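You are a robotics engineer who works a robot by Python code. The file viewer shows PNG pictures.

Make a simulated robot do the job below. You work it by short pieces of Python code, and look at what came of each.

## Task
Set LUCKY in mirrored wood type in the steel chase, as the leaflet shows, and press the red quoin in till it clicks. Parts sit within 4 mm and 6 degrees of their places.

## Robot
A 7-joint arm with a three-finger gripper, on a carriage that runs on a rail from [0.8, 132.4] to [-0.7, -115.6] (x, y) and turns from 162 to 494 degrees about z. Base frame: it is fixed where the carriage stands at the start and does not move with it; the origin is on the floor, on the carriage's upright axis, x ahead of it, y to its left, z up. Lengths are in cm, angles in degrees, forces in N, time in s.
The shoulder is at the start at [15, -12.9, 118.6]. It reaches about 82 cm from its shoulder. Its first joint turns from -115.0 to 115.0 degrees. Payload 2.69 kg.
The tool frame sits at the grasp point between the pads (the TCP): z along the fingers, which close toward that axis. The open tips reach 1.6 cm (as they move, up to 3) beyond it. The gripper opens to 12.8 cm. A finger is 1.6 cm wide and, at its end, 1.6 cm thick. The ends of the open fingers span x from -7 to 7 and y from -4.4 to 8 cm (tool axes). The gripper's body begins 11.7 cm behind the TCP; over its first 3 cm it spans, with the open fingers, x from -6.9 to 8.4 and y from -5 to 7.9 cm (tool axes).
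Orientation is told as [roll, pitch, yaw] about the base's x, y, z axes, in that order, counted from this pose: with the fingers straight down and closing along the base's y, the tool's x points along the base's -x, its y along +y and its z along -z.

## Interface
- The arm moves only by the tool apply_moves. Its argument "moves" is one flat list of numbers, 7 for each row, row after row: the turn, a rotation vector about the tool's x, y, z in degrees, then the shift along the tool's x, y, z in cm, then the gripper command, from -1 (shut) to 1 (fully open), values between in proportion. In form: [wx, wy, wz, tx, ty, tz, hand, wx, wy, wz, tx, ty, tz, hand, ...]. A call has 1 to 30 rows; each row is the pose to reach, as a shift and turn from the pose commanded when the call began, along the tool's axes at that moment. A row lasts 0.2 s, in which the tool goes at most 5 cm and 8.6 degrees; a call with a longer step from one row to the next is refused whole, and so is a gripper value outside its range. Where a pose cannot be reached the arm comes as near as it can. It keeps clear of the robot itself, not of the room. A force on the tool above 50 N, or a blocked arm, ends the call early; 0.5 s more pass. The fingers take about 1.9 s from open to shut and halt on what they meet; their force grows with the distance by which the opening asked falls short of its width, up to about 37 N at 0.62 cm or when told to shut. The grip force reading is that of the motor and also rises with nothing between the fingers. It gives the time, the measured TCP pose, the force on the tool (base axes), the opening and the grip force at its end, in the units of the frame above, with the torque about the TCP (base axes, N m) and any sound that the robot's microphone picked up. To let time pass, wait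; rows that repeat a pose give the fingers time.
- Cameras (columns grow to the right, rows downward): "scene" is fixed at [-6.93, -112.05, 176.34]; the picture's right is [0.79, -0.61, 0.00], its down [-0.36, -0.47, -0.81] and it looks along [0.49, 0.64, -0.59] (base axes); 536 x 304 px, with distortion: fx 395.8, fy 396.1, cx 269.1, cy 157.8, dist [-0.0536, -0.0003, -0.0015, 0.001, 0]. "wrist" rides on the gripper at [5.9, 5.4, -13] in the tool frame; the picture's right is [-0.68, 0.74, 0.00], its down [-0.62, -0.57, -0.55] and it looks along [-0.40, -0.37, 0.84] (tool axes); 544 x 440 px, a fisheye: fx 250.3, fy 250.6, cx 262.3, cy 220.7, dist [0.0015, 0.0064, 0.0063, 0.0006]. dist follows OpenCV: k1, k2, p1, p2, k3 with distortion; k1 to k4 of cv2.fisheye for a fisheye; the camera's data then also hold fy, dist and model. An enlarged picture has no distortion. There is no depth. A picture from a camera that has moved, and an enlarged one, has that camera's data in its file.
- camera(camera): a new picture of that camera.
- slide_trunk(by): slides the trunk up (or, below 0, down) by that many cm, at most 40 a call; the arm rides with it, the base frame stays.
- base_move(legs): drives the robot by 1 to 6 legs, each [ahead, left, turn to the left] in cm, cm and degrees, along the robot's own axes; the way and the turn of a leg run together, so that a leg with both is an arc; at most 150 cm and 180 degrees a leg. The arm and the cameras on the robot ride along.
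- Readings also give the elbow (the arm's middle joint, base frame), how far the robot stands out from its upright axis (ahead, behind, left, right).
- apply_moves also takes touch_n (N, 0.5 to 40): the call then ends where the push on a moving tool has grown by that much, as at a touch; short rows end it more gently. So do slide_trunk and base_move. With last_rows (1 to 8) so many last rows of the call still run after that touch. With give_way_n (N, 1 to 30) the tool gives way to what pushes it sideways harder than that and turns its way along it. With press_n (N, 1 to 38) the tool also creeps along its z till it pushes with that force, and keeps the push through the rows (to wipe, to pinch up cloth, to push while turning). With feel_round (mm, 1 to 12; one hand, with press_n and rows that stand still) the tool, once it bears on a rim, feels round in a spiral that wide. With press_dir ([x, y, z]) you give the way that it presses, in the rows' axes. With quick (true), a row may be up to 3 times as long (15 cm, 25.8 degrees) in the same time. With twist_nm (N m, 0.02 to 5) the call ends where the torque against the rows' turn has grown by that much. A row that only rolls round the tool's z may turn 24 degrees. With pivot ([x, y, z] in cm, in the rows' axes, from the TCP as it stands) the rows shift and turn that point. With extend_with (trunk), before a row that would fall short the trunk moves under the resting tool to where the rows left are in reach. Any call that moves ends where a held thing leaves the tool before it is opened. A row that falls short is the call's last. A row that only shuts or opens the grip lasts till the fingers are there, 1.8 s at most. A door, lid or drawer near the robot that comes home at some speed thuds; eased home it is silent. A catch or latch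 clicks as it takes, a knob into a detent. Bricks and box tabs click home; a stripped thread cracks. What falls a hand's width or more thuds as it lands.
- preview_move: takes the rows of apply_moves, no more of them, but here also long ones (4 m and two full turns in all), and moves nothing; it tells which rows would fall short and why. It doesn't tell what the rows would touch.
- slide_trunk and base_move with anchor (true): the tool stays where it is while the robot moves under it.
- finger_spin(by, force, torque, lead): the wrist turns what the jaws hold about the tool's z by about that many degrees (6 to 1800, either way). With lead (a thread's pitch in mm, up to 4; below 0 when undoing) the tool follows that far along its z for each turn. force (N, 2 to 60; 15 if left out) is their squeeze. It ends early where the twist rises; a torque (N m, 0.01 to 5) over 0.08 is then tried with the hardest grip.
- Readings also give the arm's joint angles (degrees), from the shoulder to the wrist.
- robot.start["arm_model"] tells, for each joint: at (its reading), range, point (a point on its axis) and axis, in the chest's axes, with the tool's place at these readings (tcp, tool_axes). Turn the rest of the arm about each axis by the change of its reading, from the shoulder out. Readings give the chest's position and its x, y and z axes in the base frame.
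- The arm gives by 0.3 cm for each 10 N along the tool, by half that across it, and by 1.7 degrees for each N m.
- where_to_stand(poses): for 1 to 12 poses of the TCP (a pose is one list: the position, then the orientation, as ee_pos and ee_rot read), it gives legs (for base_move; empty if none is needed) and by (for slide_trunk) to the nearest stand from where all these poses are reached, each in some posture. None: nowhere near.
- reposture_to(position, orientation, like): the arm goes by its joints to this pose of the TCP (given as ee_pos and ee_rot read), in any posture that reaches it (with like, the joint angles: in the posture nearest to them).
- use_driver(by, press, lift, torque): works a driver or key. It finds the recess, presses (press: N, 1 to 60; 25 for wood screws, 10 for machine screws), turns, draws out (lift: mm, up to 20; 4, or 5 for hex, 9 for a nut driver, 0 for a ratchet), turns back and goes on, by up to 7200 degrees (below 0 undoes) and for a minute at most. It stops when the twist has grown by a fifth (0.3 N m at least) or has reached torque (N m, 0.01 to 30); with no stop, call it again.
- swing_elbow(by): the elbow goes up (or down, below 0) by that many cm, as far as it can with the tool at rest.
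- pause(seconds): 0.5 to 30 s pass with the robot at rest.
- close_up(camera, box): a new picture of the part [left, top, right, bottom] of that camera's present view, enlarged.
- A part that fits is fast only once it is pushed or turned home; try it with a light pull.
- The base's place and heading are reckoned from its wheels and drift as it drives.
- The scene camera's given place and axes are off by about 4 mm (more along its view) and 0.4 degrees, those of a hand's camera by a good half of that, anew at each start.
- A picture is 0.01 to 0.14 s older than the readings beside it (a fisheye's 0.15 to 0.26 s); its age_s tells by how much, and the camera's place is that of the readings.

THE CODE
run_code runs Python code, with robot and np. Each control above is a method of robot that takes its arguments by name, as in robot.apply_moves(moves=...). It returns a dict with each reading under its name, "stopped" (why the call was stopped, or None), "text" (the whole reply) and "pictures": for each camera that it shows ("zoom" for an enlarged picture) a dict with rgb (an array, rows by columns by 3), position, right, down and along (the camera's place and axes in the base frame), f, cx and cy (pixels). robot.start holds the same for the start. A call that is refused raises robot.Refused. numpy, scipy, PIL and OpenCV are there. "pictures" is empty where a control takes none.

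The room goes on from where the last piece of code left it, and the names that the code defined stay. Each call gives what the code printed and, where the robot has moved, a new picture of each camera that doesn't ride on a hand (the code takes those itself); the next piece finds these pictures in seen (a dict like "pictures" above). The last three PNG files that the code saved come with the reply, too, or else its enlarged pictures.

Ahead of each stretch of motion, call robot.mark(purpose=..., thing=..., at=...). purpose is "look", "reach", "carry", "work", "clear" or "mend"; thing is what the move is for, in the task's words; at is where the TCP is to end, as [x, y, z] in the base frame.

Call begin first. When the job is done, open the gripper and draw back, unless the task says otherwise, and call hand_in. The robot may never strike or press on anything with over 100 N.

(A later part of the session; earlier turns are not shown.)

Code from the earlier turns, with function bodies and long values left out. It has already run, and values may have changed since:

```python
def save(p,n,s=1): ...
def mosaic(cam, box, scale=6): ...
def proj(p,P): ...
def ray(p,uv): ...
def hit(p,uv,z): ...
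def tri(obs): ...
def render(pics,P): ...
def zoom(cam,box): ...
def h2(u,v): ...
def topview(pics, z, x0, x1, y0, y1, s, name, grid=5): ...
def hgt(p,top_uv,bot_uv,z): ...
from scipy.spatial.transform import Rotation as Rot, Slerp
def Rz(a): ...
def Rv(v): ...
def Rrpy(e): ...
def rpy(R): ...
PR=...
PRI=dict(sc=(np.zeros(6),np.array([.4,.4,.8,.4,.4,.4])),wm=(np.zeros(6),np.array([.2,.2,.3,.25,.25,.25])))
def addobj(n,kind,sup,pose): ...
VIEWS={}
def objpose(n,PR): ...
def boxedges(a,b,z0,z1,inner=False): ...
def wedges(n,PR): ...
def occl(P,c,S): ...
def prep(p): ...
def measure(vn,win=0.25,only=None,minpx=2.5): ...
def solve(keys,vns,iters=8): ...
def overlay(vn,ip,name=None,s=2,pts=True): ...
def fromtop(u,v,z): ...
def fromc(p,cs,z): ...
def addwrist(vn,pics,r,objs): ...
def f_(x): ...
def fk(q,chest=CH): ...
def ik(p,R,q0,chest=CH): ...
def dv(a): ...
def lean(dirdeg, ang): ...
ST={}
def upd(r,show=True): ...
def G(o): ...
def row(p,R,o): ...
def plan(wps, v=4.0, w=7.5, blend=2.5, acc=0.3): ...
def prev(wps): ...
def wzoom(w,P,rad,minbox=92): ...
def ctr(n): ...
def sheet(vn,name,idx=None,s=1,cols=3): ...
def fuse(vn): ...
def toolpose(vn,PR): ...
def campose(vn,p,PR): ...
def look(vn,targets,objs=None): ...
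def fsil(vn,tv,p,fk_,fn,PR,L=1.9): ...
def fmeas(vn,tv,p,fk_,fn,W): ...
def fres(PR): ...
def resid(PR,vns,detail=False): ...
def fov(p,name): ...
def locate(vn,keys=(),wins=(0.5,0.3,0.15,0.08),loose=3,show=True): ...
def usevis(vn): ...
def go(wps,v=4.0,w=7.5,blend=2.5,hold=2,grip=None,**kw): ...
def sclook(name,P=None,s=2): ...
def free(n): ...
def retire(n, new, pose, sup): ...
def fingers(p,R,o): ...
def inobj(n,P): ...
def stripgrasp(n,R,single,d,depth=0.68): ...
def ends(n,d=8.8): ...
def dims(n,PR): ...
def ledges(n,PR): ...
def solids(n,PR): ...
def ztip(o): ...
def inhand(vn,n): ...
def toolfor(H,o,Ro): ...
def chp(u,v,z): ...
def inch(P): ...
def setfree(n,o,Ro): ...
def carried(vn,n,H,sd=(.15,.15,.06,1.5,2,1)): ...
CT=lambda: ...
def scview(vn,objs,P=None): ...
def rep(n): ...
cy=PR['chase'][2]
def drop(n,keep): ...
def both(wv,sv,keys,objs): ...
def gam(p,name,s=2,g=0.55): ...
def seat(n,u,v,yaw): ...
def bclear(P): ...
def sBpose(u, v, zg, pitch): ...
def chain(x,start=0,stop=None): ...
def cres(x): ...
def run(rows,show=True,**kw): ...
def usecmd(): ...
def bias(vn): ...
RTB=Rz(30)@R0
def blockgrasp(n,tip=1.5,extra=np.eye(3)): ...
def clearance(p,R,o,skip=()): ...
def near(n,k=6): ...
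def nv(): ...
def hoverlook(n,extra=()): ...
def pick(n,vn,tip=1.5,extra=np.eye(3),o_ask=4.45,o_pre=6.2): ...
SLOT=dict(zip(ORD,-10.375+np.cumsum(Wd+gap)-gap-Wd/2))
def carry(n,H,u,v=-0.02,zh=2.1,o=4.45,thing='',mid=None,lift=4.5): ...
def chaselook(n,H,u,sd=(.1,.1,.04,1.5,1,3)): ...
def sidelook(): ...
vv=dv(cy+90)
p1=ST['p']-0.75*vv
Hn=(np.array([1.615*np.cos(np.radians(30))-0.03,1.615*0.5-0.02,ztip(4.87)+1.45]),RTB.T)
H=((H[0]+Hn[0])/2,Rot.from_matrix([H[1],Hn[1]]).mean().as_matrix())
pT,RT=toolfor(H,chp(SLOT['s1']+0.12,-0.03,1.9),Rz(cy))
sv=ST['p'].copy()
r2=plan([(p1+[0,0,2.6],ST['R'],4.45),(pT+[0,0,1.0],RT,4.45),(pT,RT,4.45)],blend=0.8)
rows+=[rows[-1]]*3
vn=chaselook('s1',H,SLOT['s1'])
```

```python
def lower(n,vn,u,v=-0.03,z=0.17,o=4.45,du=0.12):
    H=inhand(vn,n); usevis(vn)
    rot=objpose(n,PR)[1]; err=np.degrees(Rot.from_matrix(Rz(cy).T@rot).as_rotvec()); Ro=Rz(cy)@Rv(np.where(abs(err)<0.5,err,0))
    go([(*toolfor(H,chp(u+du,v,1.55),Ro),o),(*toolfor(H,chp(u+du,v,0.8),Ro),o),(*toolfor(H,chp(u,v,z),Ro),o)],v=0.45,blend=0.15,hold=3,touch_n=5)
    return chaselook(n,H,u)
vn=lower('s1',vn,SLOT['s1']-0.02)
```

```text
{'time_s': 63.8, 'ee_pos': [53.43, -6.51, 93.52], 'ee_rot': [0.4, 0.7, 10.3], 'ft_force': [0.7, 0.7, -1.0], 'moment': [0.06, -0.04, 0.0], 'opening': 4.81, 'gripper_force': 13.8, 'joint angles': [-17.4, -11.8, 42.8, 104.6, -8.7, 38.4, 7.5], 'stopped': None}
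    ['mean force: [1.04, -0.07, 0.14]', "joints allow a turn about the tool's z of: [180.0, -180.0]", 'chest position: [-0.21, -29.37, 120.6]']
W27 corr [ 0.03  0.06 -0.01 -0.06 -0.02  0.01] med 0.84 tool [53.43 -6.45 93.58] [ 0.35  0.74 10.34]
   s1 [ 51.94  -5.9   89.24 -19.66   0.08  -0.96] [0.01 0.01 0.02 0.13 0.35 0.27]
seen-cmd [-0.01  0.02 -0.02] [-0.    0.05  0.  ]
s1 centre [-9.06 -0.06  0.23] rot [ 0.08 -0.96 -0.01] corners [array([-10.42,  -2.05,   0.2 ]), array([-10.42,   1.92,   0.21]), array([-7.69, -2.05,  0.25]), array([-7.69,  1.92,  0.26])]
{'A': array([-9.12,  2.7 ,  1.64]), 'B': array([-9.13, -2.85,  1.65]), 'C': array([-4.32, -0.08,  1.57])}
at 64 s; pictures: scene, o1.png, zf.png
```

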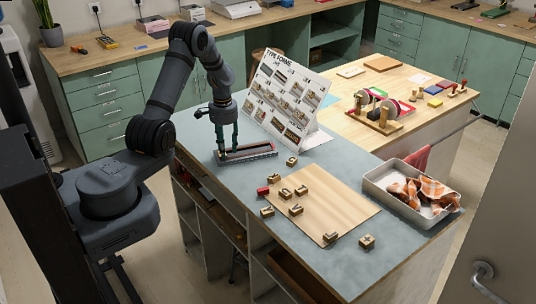

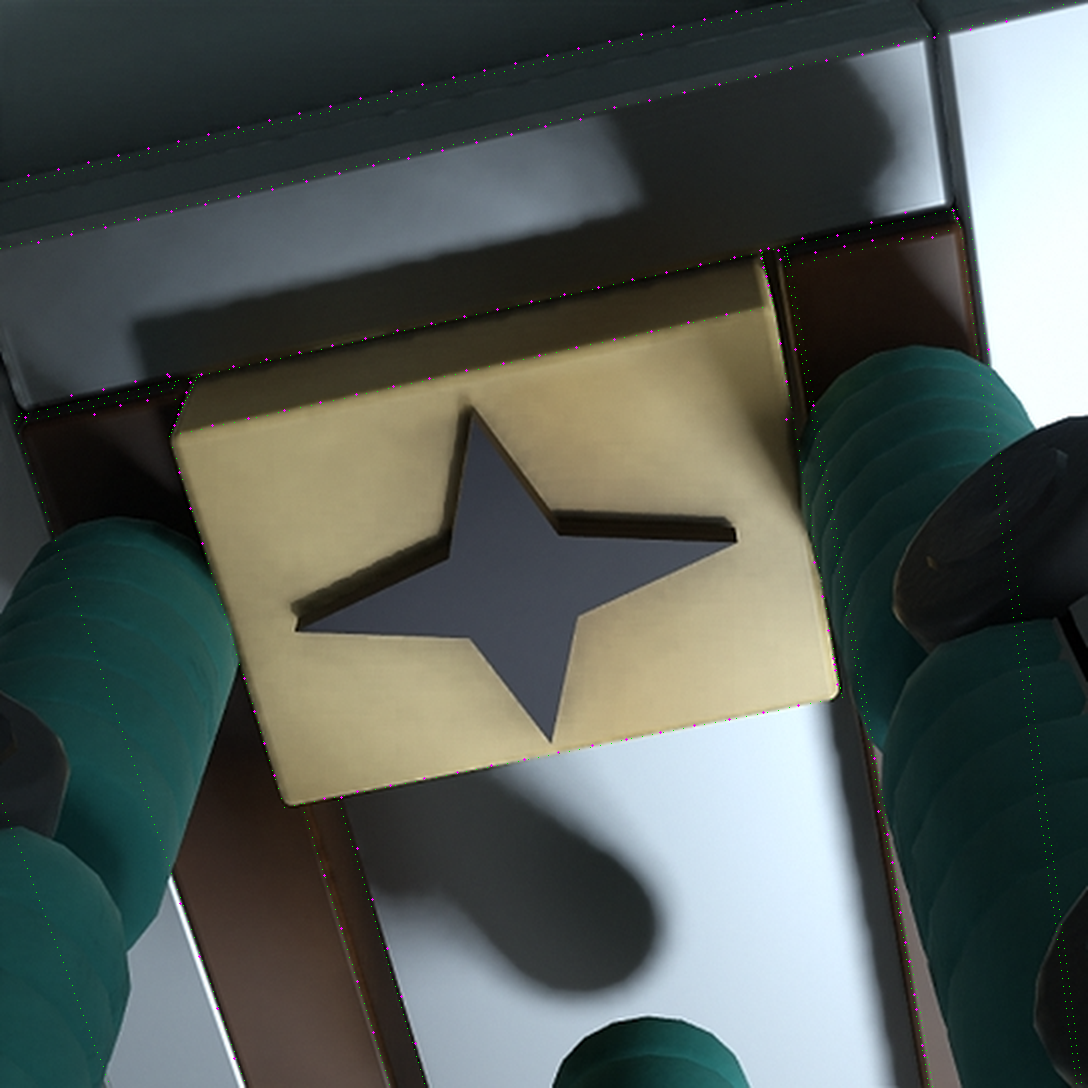

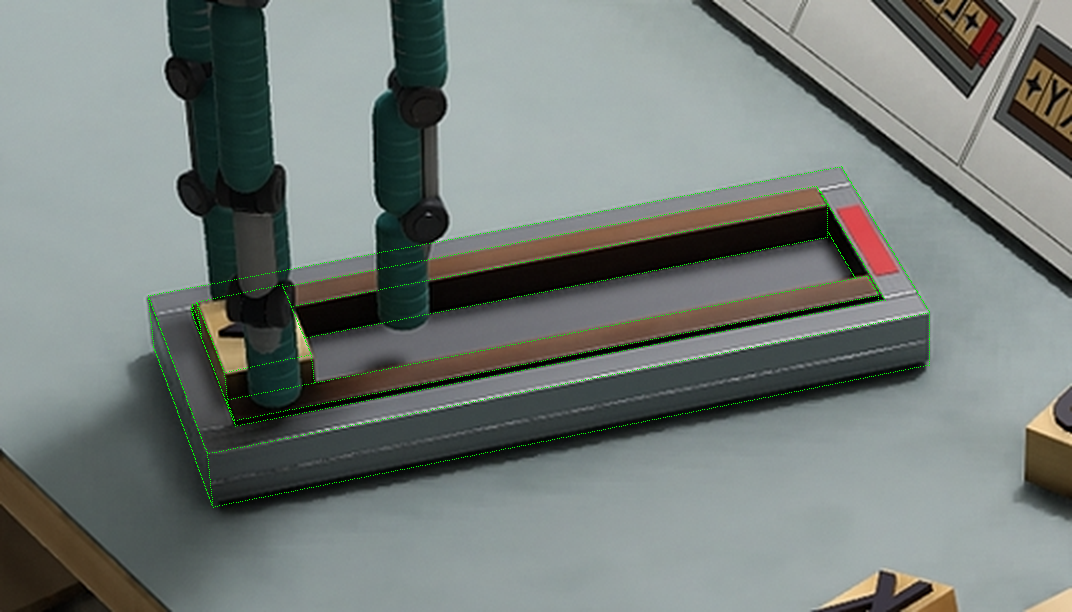

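```python
def release(n,thing,o=6.2):
    usecmd(); robot.mark(purpose='clear',thing=thing,at=[float(x) for x in ST['p']])
    c=inch(objpose(n,PR)[0]); run([row(ST['p'],ST['R'],o)]*2); u=c[0]
    vn=nv(); look(vn,[(chp(u,0,1.8),3.6),(chp(max(u-4,-10.5),-2.5,1.2),3.2),(chp(max(u-4,-10.5),2.5,1.2),3.2),(chp(min(u+5,10),0,1),4.5),(chp(10,0,1),4.5),(chp(-9.5,0,1),4.5)])
    drop(n,[vn]); setfree(n,chp(c[0],c[1],0.03),Rz(cy)); PRI[n]=(PR[n].copy(),np.array([.3,.3,.15,3,1,1]))
    locate(vn,[n],wins=(0.25,0.12,0.06)); rep(n); c=inch(objpose(n,PR)[0]); yaw=PR[n][3]
    seat(n,c[0],c[1],yaw); locate(vn,[n],wins=(0.06,),show=False); print(n,'seated',inch(objpose(n,PR)[0]),'slot',round(SLOT[n],2)); overlay(vn,0,'o2.png'); return abs(c[2])<0.2 and abs(c[0]-SLOT[n])<0.25
def reach(n,thing,mid=None,extra=np.eye(3),o=6.2,ex=()):
    g,Rg=blockgrasp(n,extra=extra); print(n,g,rpy(Rg),clearance(g,Rg,o)); usecmd()
    robot.mark(purpose='reach',thing=thing,at=[float(x) for x in g])
    h=g-Rg[:,2]*2.4; zc_=max(ST['p'][2]+3.6,h[2]+1.8)
    wp=[(np.r_[ST['p'][:2],zc_],ST['R'],ST['o'])]+(mid or [])+[(np.r_[h[:2],zc_],Rg,o),(h,Rg,o)]
    rows=plan(wp,blend=1.6); rows+=[rows[-1]]*3
    tx=robot.preview_move(moves=[float(x) for x in np.ravel(rows)])['text']; assert 'every row' in tx,tx
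    run(rows); vn=hoverlook(n,ex); sclook('zf.png',chp(0,0,1)); return vn
if release('s1','first star type'): vn=reach('Y','type Y')
```

```text
{'time_s': 64.8, 'ee_pos': [53.42, -6.52, 93.52], 'ee_rot': [0.4, 0.7, 10.3], 'ft_force': [-0.2, -0.7, 0.0], 'moment': [0.01, 0.0, 0.02], 'opening': 6.2, 'gripper_force': 0.1, 'joint angles': [-17.4, -11.8, 42.8, 104.6, -8.8, 38.4, 7.5], 'stopped': None}
    ['mean force: [0.32, 0.33, 0.21]', "joints allow a turn about the tool's z of: [180.0, -180.0]", 'chest position: [-0.23, -29.38, 120.6]']
W28 corr [ 0.02  0.06 -0.11 -0.17 -0.3   0.06] med 0.82 tool [53.41 -6.46 93.47] [ 0.19  0.49 10.39]
   s1 [ 51.95  -5.9   89.06 -19.42   0.59  -1.71] [0.01 0.01 0.02 0.09 0.24 0.26]
s1 centre [-9.06 -0.06  0.05] rot [ 0.59 -1.71  0.22] corners [array([-10.41,  -2.05,  -0.01]), array([-10.43,   1.92,   0.03]), array([-7.68, -2.04,  0.07]), array([-7.7 ,  1.93,  0.11])]
s1 seated [-9.08 -0.08  0.  ] slot -9.01
Y [ 46.9  -41.22  92.53] [  0.     0.   -73.02] {'A': [(0.59, 'Y'), (3.13, 'V')], 'B': [(0.59, 'Y'), (8.24, 'Q')], 'C': [(3.34, 'Y'), (5.77, 'V')]}
{'time_s': 68.5, 'ee_pos': [46.86, -41.3, 94.84], 'ee_rot': [0.1, 0.2, -72.8], 'ft_force': [-0.6, 0.0, 0.1], 'moment': [-0.01, -0.03, 0.03], 'opening': 6.2, 'gripper_force': 0.0, 'joint angles': [6.5, 14.8, 29.2, 133.3, -4.3, 20.1, 45.4], 'stopped': None}
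    ['mean force: [0.17, 0.26, 0.13]', "joints allow a turn about the tool's z of: [140.0, -230.0]", 'chest position: [-0.21, -29.37, 120.6]']
W29 corr [ 0.03  0.01 -0.04 -0.   -0.05 -0.13] med 0.79 tool [ 46.87 -41.32  94.77] [  0.18   0.15 -73.03]
   Y [  47.28  -39.65 -102.98] [0.01 0.01 0.18]
seen-cmd [-0.03 -0.1  -0.15] [ 0.2  -0.13 -0.01]
moved by [0.02 0.   0.04]
at 69 s; pictures: scene, o2.png, o1.png, zf.png
```

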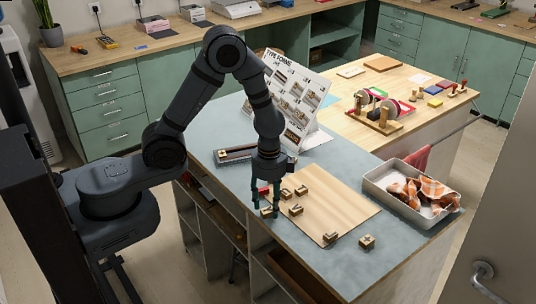

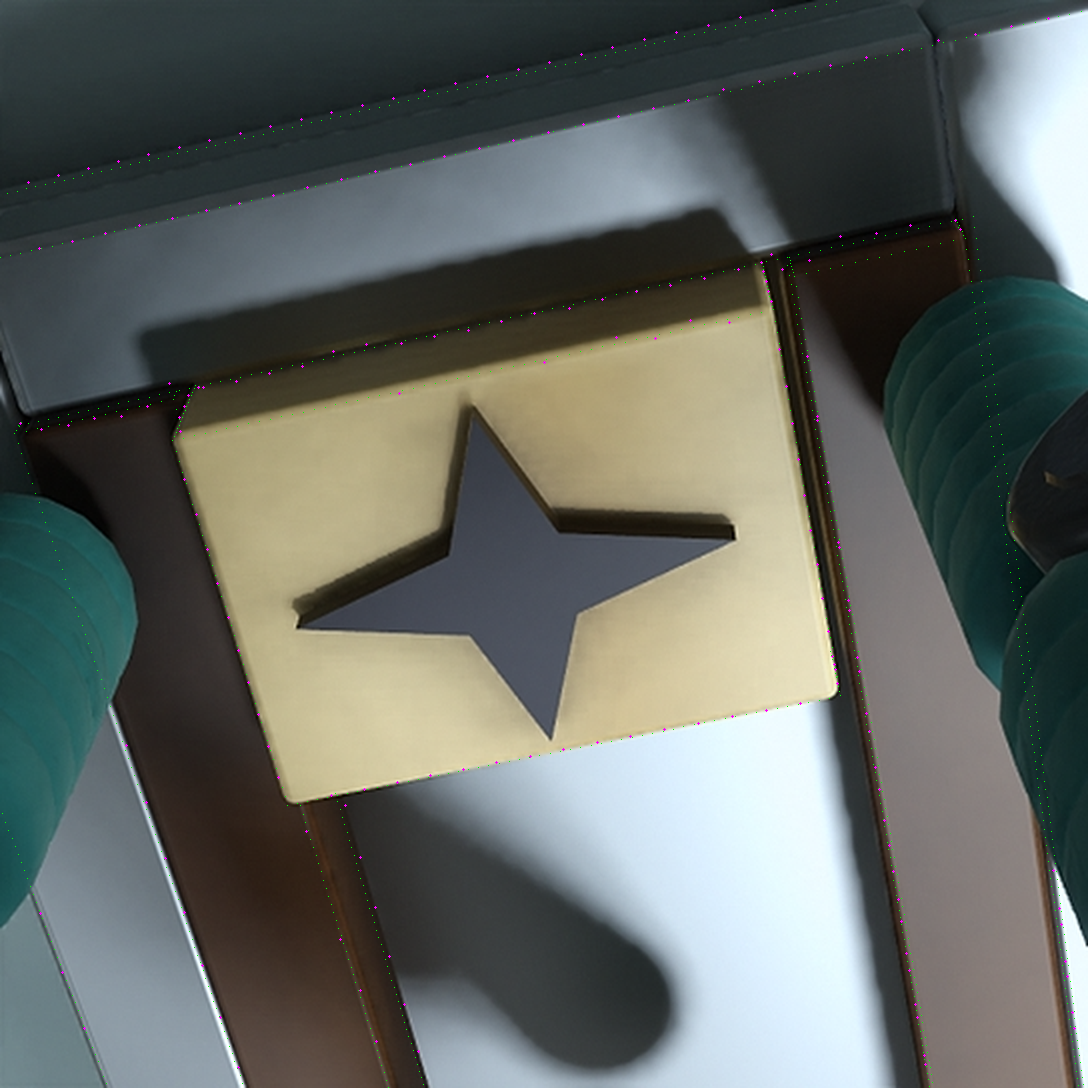

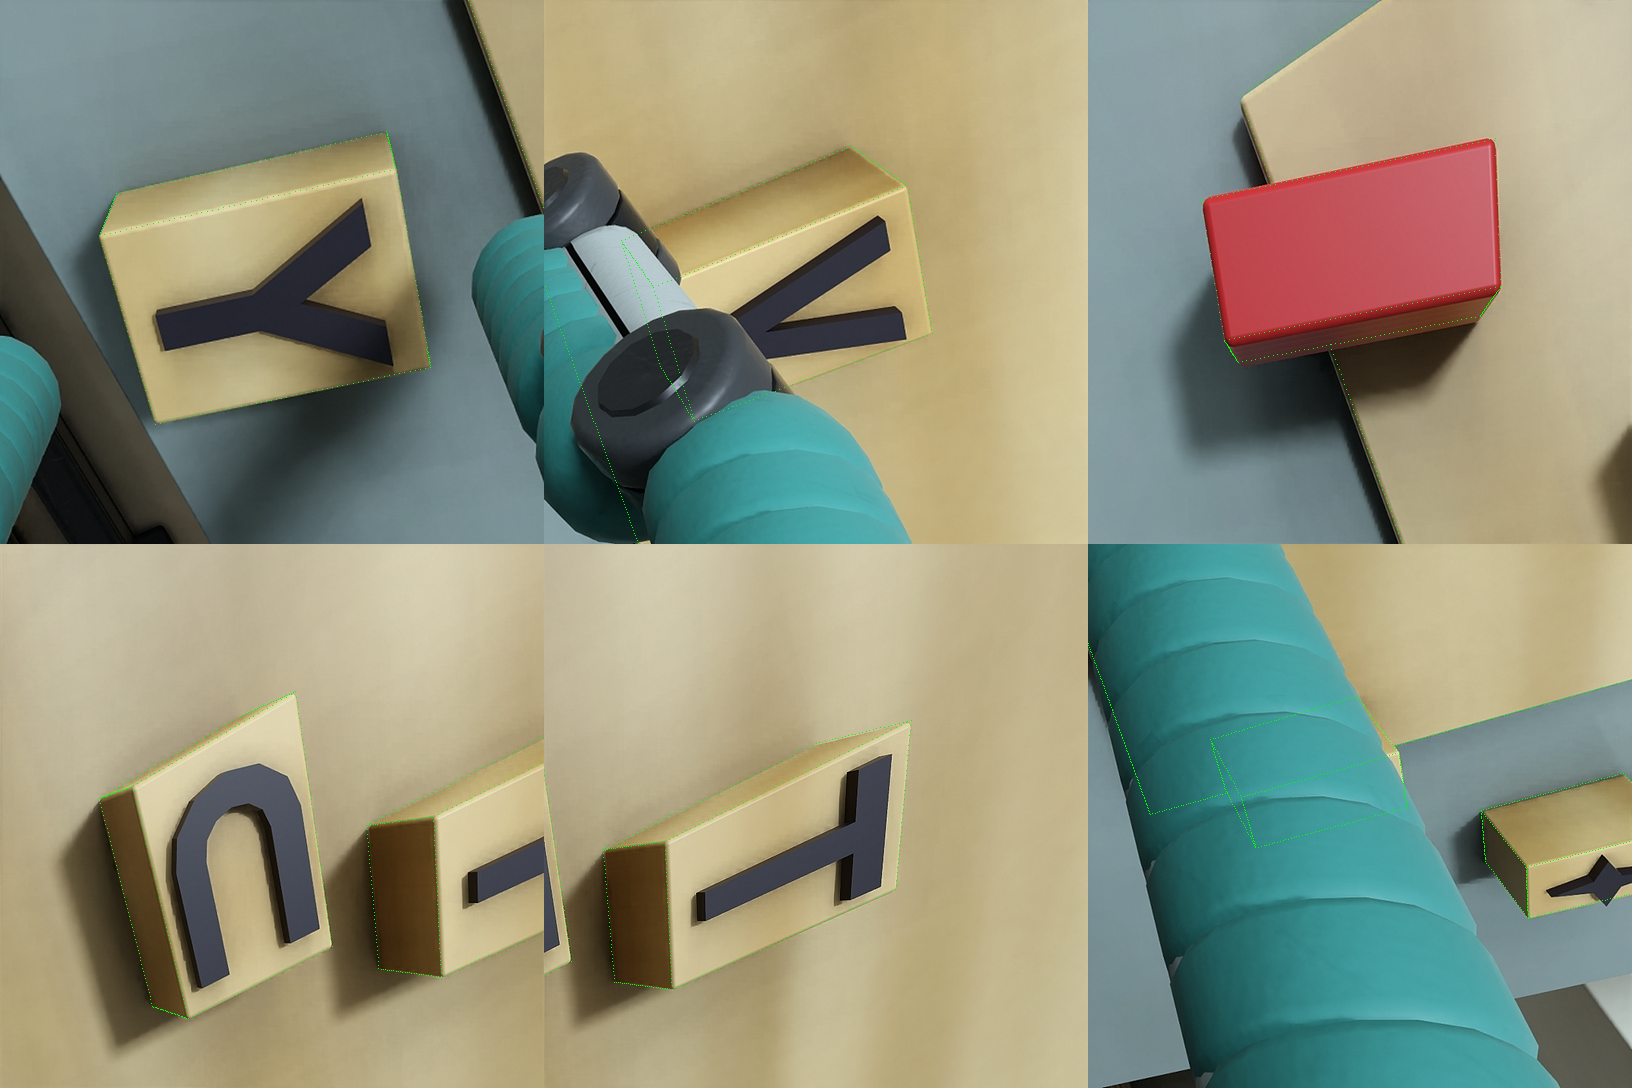

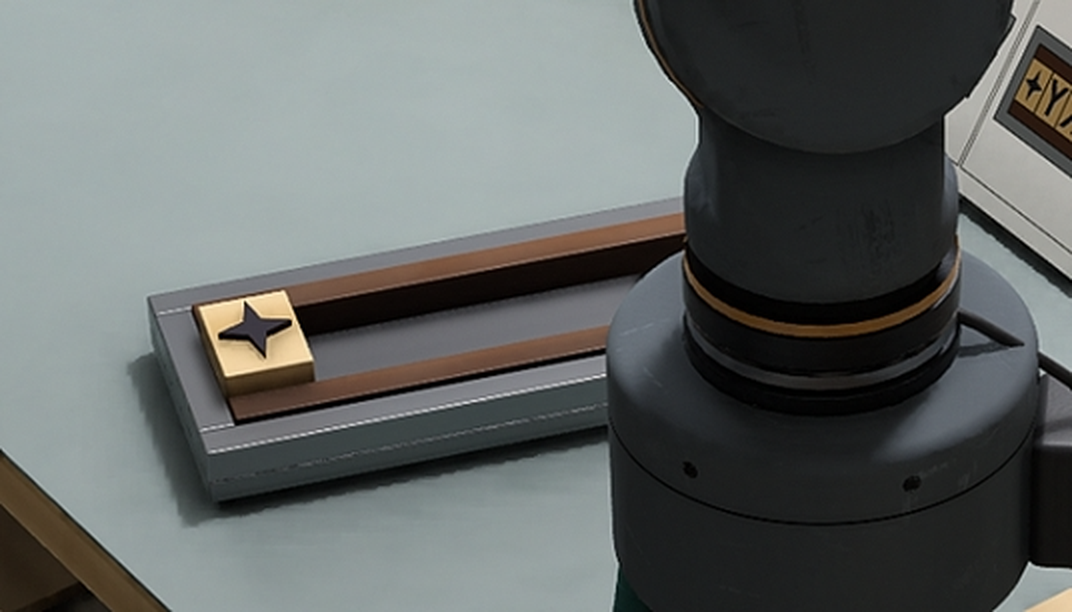

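```python
H=pick('Y',vn)
if ST['r']['gripper_force']>6 and ST['r']['opening']>4.6: vn=carry('Y',H,SLOT['Y']+0.45,v=-0.04,zh=1.95,thing='type Y')
```

```text
{'time_s': 70.4, 'ee_pos': [46.84, -41.4, 92.39], 'ee_rot': [-0.4, -0.1, -72.9], 'ft_force': [0.3, -0.4, 0.3], 'moment': [0.02, 0.02, 0.01], 'opening': 4.83, 'gripper_force': 13.6, 'joint angles': [5.5, 15.8, 34.2, 133.4, -4.8, 14.6, 48.7], 'stopped': None}
    ['mean force: [-0.03, -0.19, -0.15]', "joints allow a turn about the tool's z of: [140.0, -240.0]", 'chest position: [-0.22, -29.38, 120.6]']
W30 corr [ 0.08  0.12 -0.02  0.1   0.02  0.11] med 0.65 tool [ 46.85 -41.26  92.42] [ -0.32   0.02 -72.85]
   Y [  47.2   -39.72   88.09 -102.95    0.22   -0.74] [0.01 0.01 0.02 0.18 0.4  0.28]
seen-cmd [-0.09 -0.09 -0.21] [0.12 0.18 0.12]
shift [-0.08 -0.07  0.02] {'A': array([-0.01,  2.77,  1.35]), 'B': array([-0. , -2.8,  1.4]), 'C': array([ 4.81, -0.01,  1.33])}
hover [56.63 -7.54 95.27] [-0.14  0.76 10.45]
{'time_s': 74.1, 'ee_pos': [56.57, -7.57, 95.25], 'ee_rot': [-0.3, 0.5, 10.2], 'ft_force': [-0.1, -0.2, -1.0], 'moment': [-0.01, 0.03, 0.02], 'opening': 4.83, 'gripper_force': 13.8, 'joint angles': [-15.9, -10.8, 43.8, 96.4, -12.5, 47.0, 3.9], 'stopped': None}
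    ['mean force: [-0.02, -0.11, -0.39]', "joints allow a turn about the tool's z of: [180.0, -180.0]", 'chest position: [-0.22, -29.38, 120.6]']
W31 corr [ 0.08  0.01  0.06 -0.11  0.08  0.08] med 0.83 tool [56.55 -7.53 95.25] [-0.41  0.64 10.29]
   Y [ 55.02  -7.    90.96 -19.74   0.14   0.24] [0.01 0.01 0.02 0.1  0.2  0.16]
seen-cmd [-0.09  0.   -0.01] [-0.24 -0.17 -0.15]
Y centre [-5.8  -0.06  1.95] rot [ 0.14  0.24 -0.1 ] corners [array([-7.18, -2.05,  1.95]), array([-7.17,  1.92,  1.96]), array([-4.43, -2.05,  1.94]), array([-4.42,  1.92,  1.95])]
{'A': array([-5.8 ,  2.7 ,  3.27]), 'B': array([-5.81, -2.87,  3.34]), 'C': array([-0.98, -0.09,  3.28])}
at 74 s; pictures: scene, o1.png, zf.png
```

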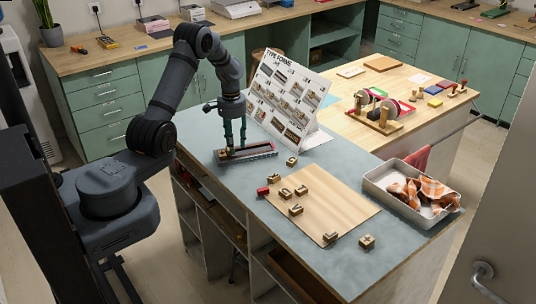

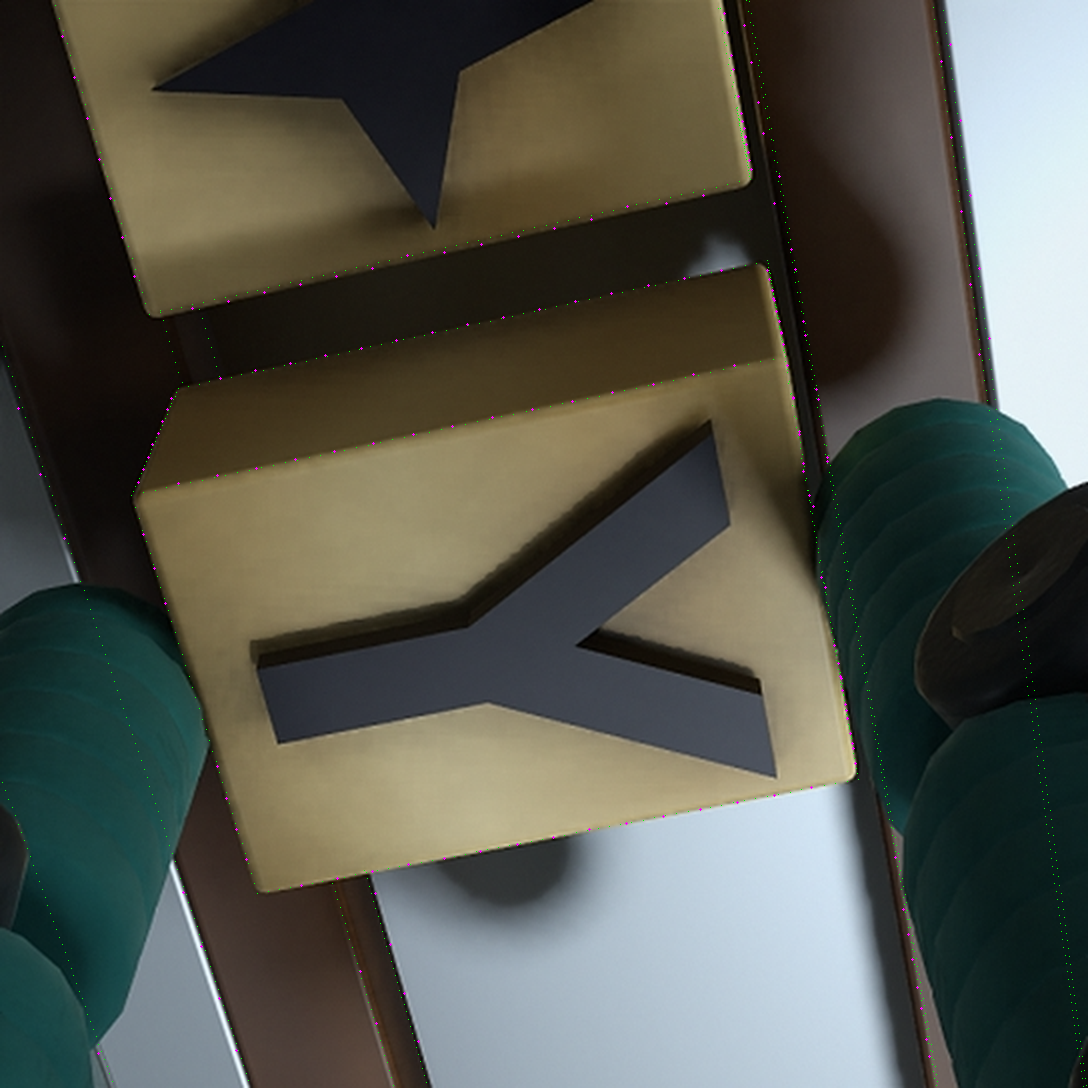

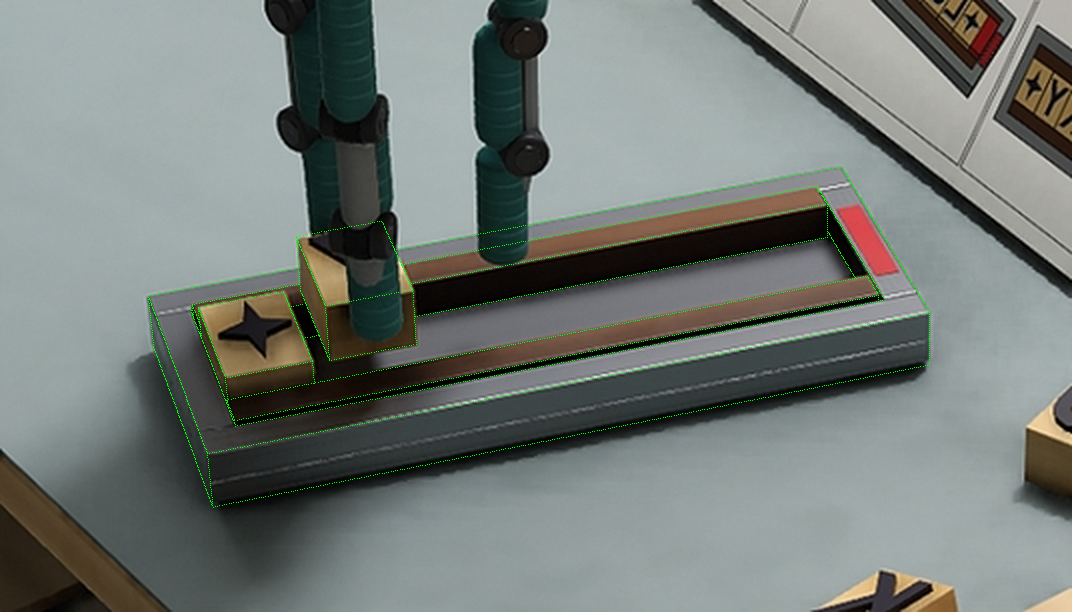

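```python
vn=lower('Y',vn,SLOT['Y']-0.07,v=-0.04,z=0.25,du=0.35)
```

```text
{'time_s': 76.3, 'ee_pos': [56.24, -7.46, 93.45], 'ee_rot': [-0.3, 0.5, 10.2], 'ft_force': [-0.1, 0.2, -0.4], 'moment': [-0.02, 0.0, -0.01], 'opening': 4.83, 'gripper_force': 13.7, 'joint angles': [-16.2, -10.9, 46.0, 97.3, -11.5, 43.4, 5.3], 'stopped': None}
    ['mean force: [-0.12, 0.15, 0.11]', "joints allow a turn about the tool's z of: [180.0, -180.0]", 'chest position: [-0.22, -29.38, 120.6]']
W32 corr [ 0.06  0.11 -0.02 -0.08  0.09  0.01] med 0.95 tool [56.26 -7.34 93.45] [-0.4   0.67 10.25]
   Y [ 54.74  -6.8   89.17 -19.82   0.4   -0.07] [0.01 0.01 0.02 0.1  0.2  0.32]
seen-cmd [ 0.05  0.02 -0.12] [-0.24 -0.14 -0.19]
Y centre [-6.13  0.03  0.16] rot [ 0.4  -0.07 -0.18] corners [array([-7.51, -1.95,  0.15]), array([-7.49,  2.02,  0.17]), array([-4.76, -1.96,  0.15]), array([-4.74,  2.01,  0.18])]
{'A': array([-6.13,  2.78,  1.47]), 'B': array([-6.14, -2.78,  1.54]), 'C': array([-1.31, -0.01,  1.47])}
at 76 s; pictures: scene, o1.png, zf.png
```

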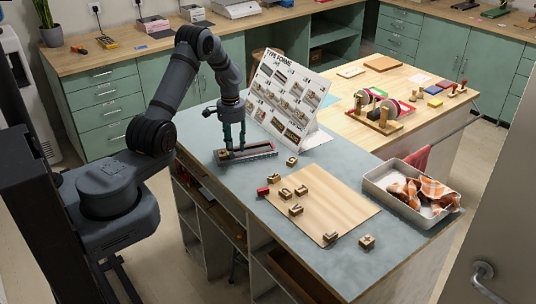

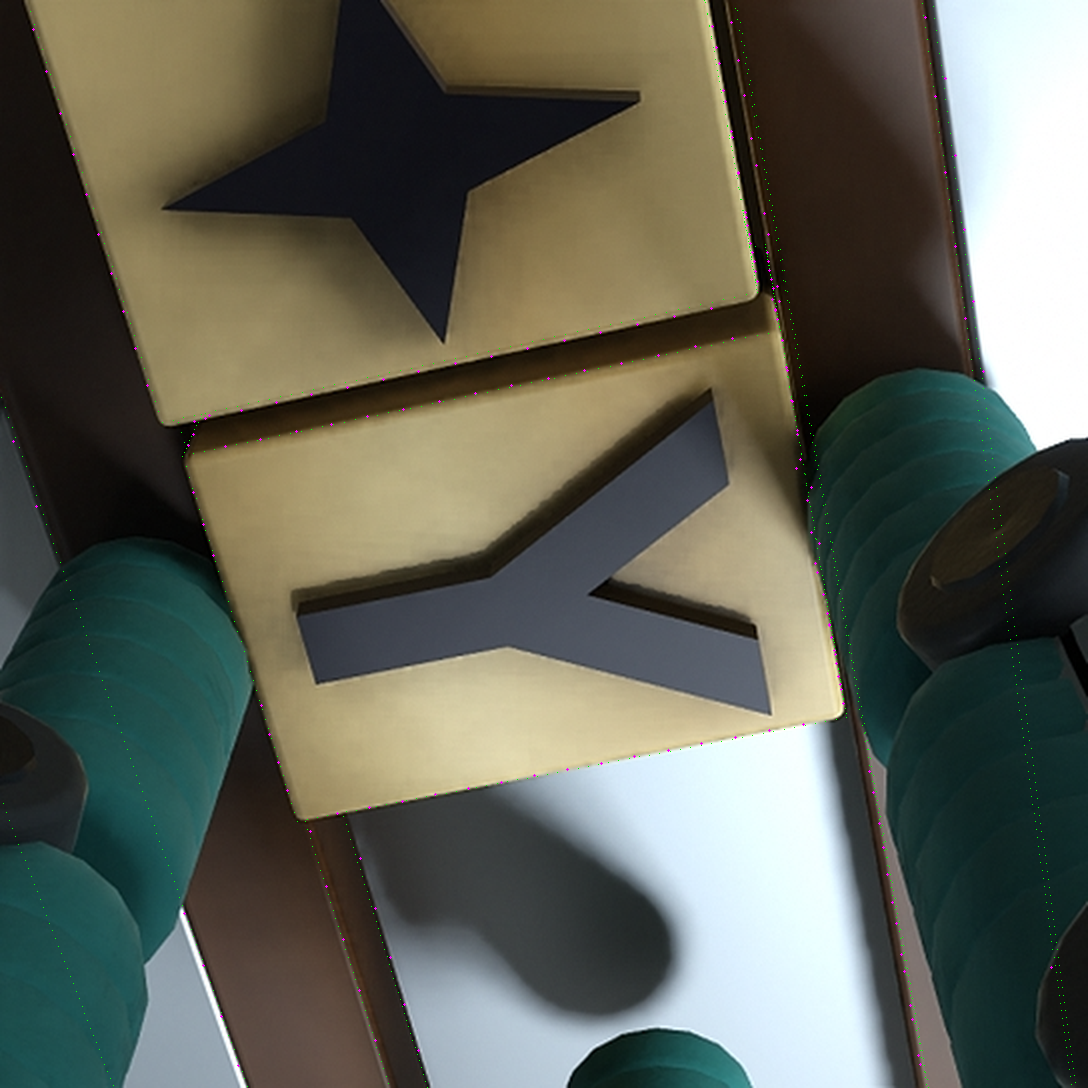

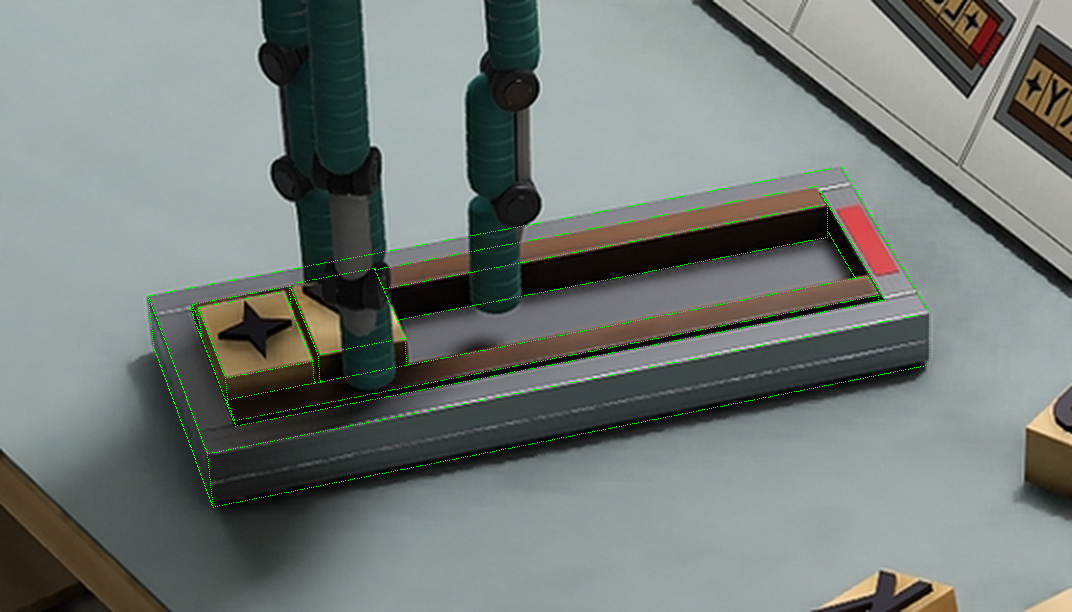

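```python
if release('Y','type Y'): vn=reach('K','type K')
```

```text
{'time_s': 77.3, 'ee_pos': [56.24, -7.47, 93.45], 'ee_rot': [-0.3, 0.5, 10.2], 'ft_force': [-0.1, 0.5, -0.6], 'moment': [-0.03, 0.0, 0.02], 'opening': 6.21, 'gripper_force': 0.0, 'joint angles': [-16.1, -10.9, 46.0, 97.3, -11.5, 43.4, 5.3], 'stopped': None}
    ['mean force: [0.16, -0.06, 0.03]', "joints allow a turn about the tool's z of: [180.0, -180.0]", 'chest position: [-0.23, -29.38, 120.6]']
W33 corr [ 0.05  0.08 -0.13 -0.   -0.38  0.09] med 0.82 tool [56.25 -7.38 93.35] [-0.4   0.2  10.33]
   Y [ 54.77  -6.85  88.99 -19.82   0.06  -1.19] [0.01 0.02 0.02 0.17 0.49 0.32]
Y centre [-6.08 -0.   -0.02] rot [ 0.06 -1.19 -0.17] corners [array([-7.46, -1.99, -0.05]), array([-7.45,  1.98, -0.05]), array([-4.71, -1.99,  0.01]), array([-4.7 ,  1.98,  0.01])]
Y seated [-6.12 -0.    0.  ] slot -6.17
K [ 59.23 -28.74  93.26] [-10.12 -12.21 -50.34] {'A': [(0.59, 'K'), (6.15, 'C')], 'B': [(0.59, 'K'), (2.72, 'Q')], 'C': [(1.49, 'U'), (3.3, 'K')]}
{'time_s': 80.4, 'ee_pos': [59.24, -28.06, 95.5], 'ee_rot': [-10.1, -12.1, -50.5], 'ft_force': [-0.4, -0.7, -0.4], 'moment': [0.04, 0.01, -0.01], 'opening': 6.21, 'gripper_force': 0.1, 'joint angles': [-13.9, 5.7, 42.9, 101.3, -36.7, 47.5, 66.2], 'stopped': None}
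    ['mean force: [-0.09, -0.11, 0.13]', "joints allow a turn about the tool's z of: [140.0, -240.0]", 'chest position: [-0.23, -29.39, 120.6]']
W34 corr [ 0.08  0.05  0.05 -0.08 -0.01 -0.17] med 0.71 tool [ 59.25 -28.07  95.56] [-10.14 -12.17 -50.69]
   K [ 59.01 -28.38  88.59 -81.01  -2.2  -16.45] [0.01 0.02 0.02 0.16 0.26 0.27]
seen-cmd [ 0.01  0.02 -0.01] [ 0.01  0.05 -0.36]
moved by [ 0.03  0.04  0.05  0.42  0.29 -0.84]
at 80 s; pictures: scene, o2.png, o1.png, zf.png
```

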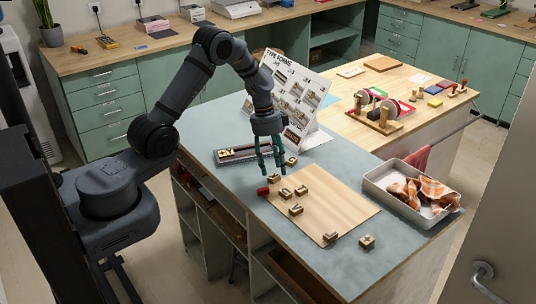

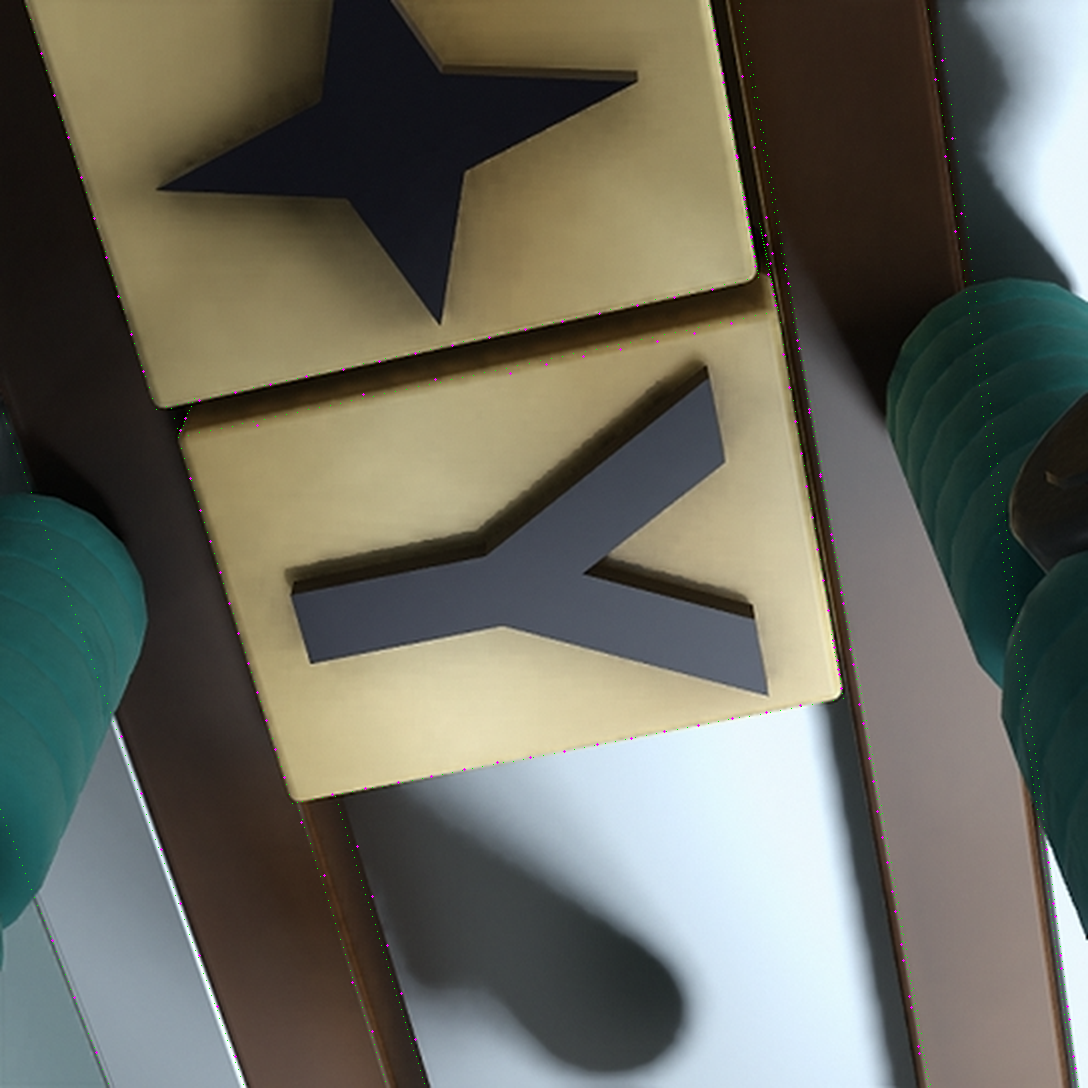

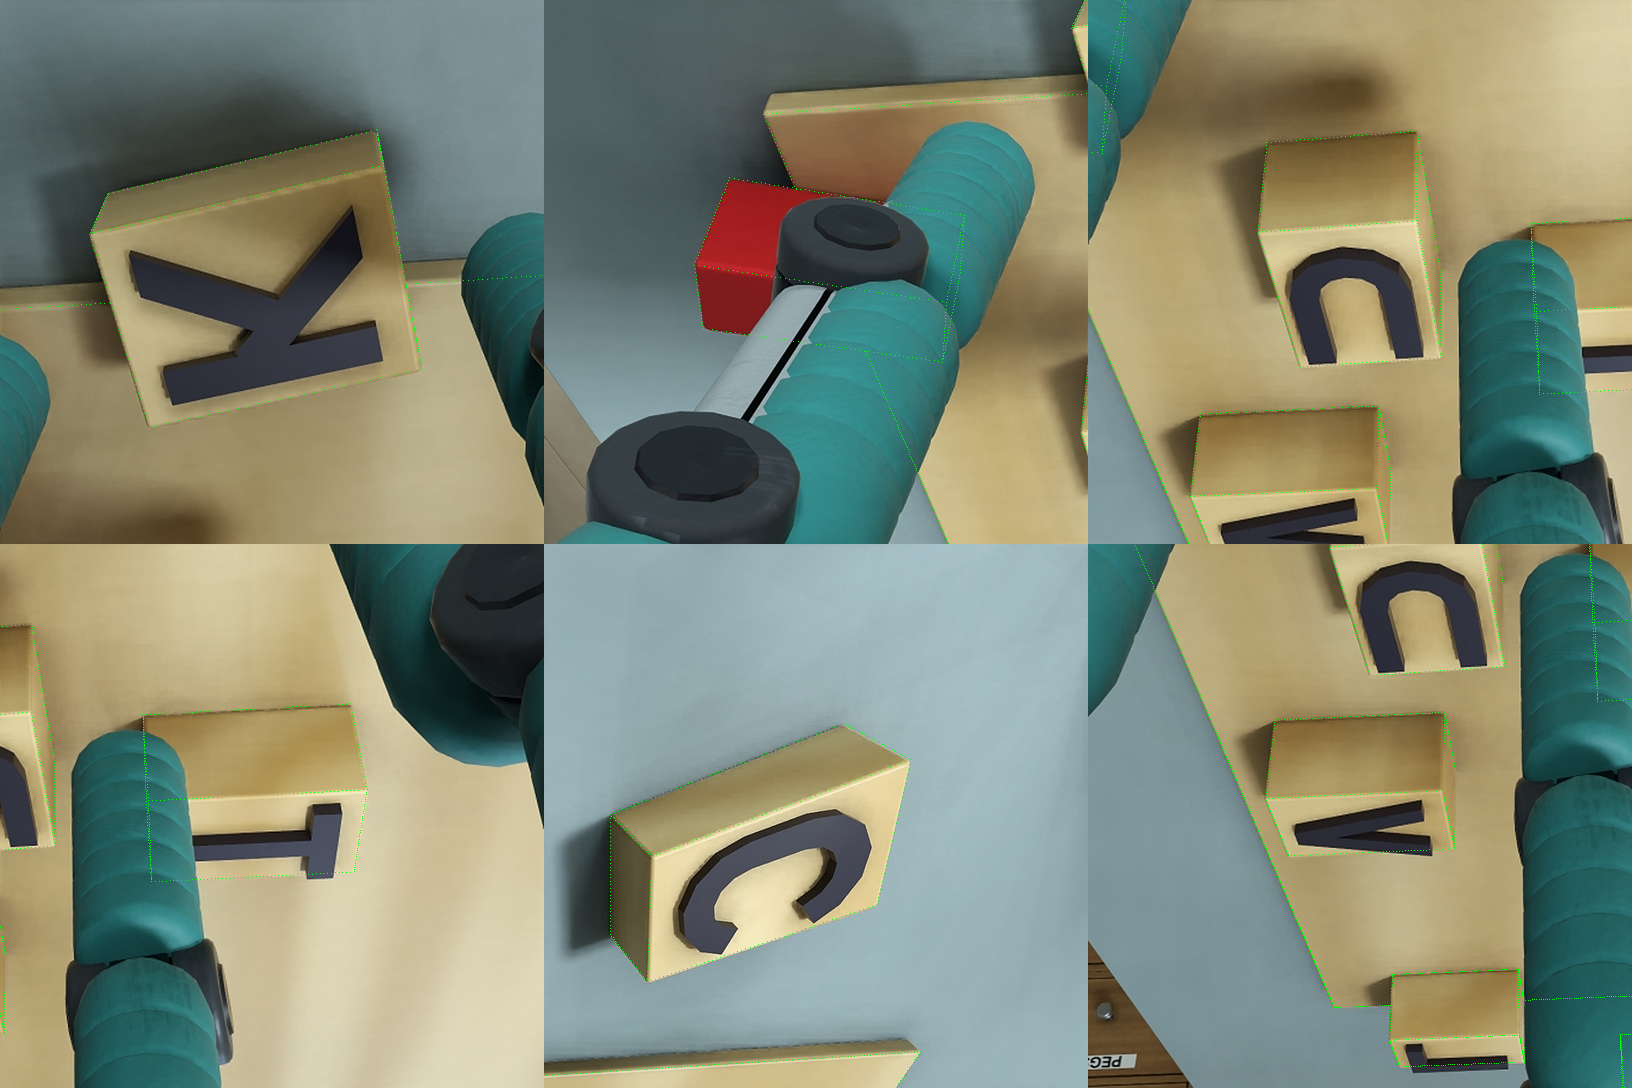

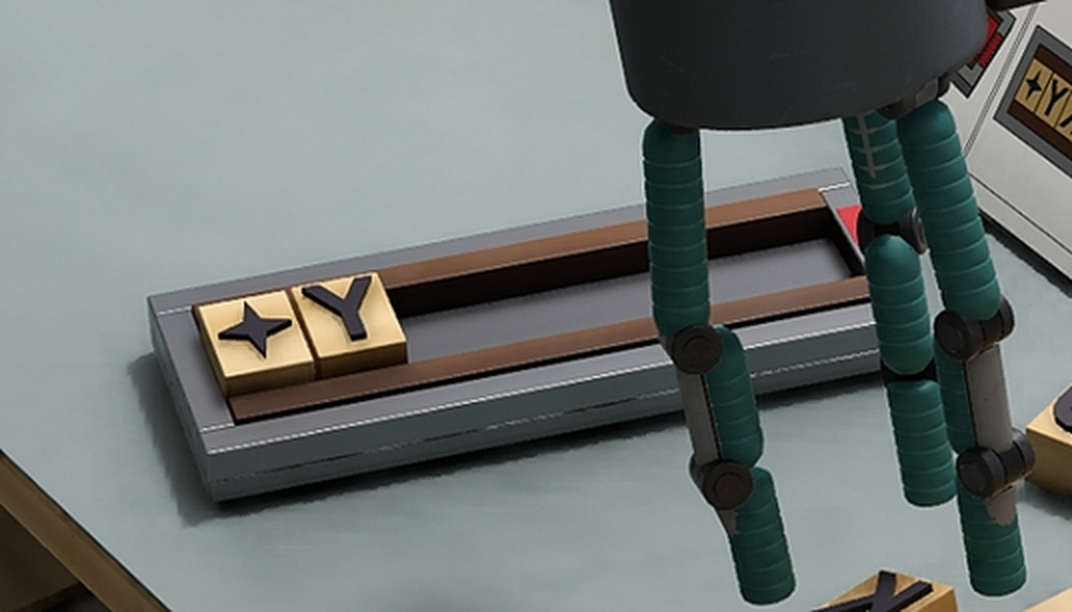

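```python
H=pick('K',vn)
if ST['r']['gripper_force']>6 and ST['r']['opening']>4.6: vn=carry('K',H,SLOT['K']+0.4,v=-0.04,zh=1.95,thing='type K')
```

```text
{'time_s': 82.6, 'ee_pos': [59.3, -28.79, 93.16], 'ee_rot': [-9.8, -13.2, -49.5], 'ft_force': [-0.1, 0.3, 0.2], 'moment': [-0.01, 0.0, -0.01], 'opening': 4.87, 'gripper_force': 13.9, 'joint angles': [-14.2, 6.4, 45.8, 102.9, -39.4, 41.9, 71.3], 'stopped': None}
    ['mean force: [-0.11, 0.17, 0.03]', "joints allow a turn about the tool's z of: [140.0, -240.0]", 'chest position: [-0.23, -29.38, 120.6]']
W35 corr [ 0.01  0.07  0.05 -0.06  0.04 -0.19] med 0.61 tool [ 59.26 -28.66  93.24] [ -9.89 -13.18 -49.8 ]
   K [ 59.07 -28.39  88.59 -81.37  -2.27 -16.62] [0.01 0.02 0.02 0.26 0.4  0.27]
seen-cmd [ 0.02 -0.01 -0.08] [ 0.19 -0.33 -0.24]
shift [ 0.05 -0.01 -0.  ] {'A': array([-0.04,  2.79,  1.46]), 'B': array([-0.  , -2.81,  1.4 ]), 'C': array([4.83, 0.02, 1.41])}
hover [59.28 -8.53 95.33] [ 0.65 -0.06 10.69]
{'time_s': 85.9, 'ee_pos': [59.39, -8.66, 95.39], 'ee_rot': [0.4, -0.3, 10.5], 'ft_force': [0.6, -0.9, 0.4], 'moment': [-0.02, 0.0, 0.04], 'opening': 4.87, 'gripper_force': 14.5, 'joint angles': [-13.9, -10.3, 46.4, 90.4, -12.6, 49.9, -0.2], 'stopped': None}
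    ['mean force: [0.17, -0.09, -0.35]', "joints allow a turn about the tool's z of: [180.0, -170.0]", 'chest position: [-0.22, -29.38, 120.6]']
W36 corr [ 0.04  0.05 -0.12 -0.18 -0.16 -0.01] med 1.09 tool [59.33 -8.5  95.27] [ 0.24 -0.39 10.53]
   K [ 57.84  -7.94  90.95 -19.78  -0.04  -0.31] [0.01 0.01 0.02 0.15 0.32 0.19]
seen-cmd [ 0.05  0.03 -0.07] [-0.34 -0.41 -0.16]
K centre [-2.82 -0.    1.94] rot [-0.04 -0.31 -0.14] corners [array([-4.24, -1.98,  1.94]), array([-4.23,  1.98,  1.93]), array([-1.41, -1.99,  1.95]), array([-1.4 ,  1.98,  1.95])]
{'A': array([-2.85,  2.79,  3.32]), 'B': array([-2.83, -2.82,  3.28]), 'C': array([2.01, 0.  , 3.32])}
at 86 s; pictures: scene, o1.png, zf.png
```

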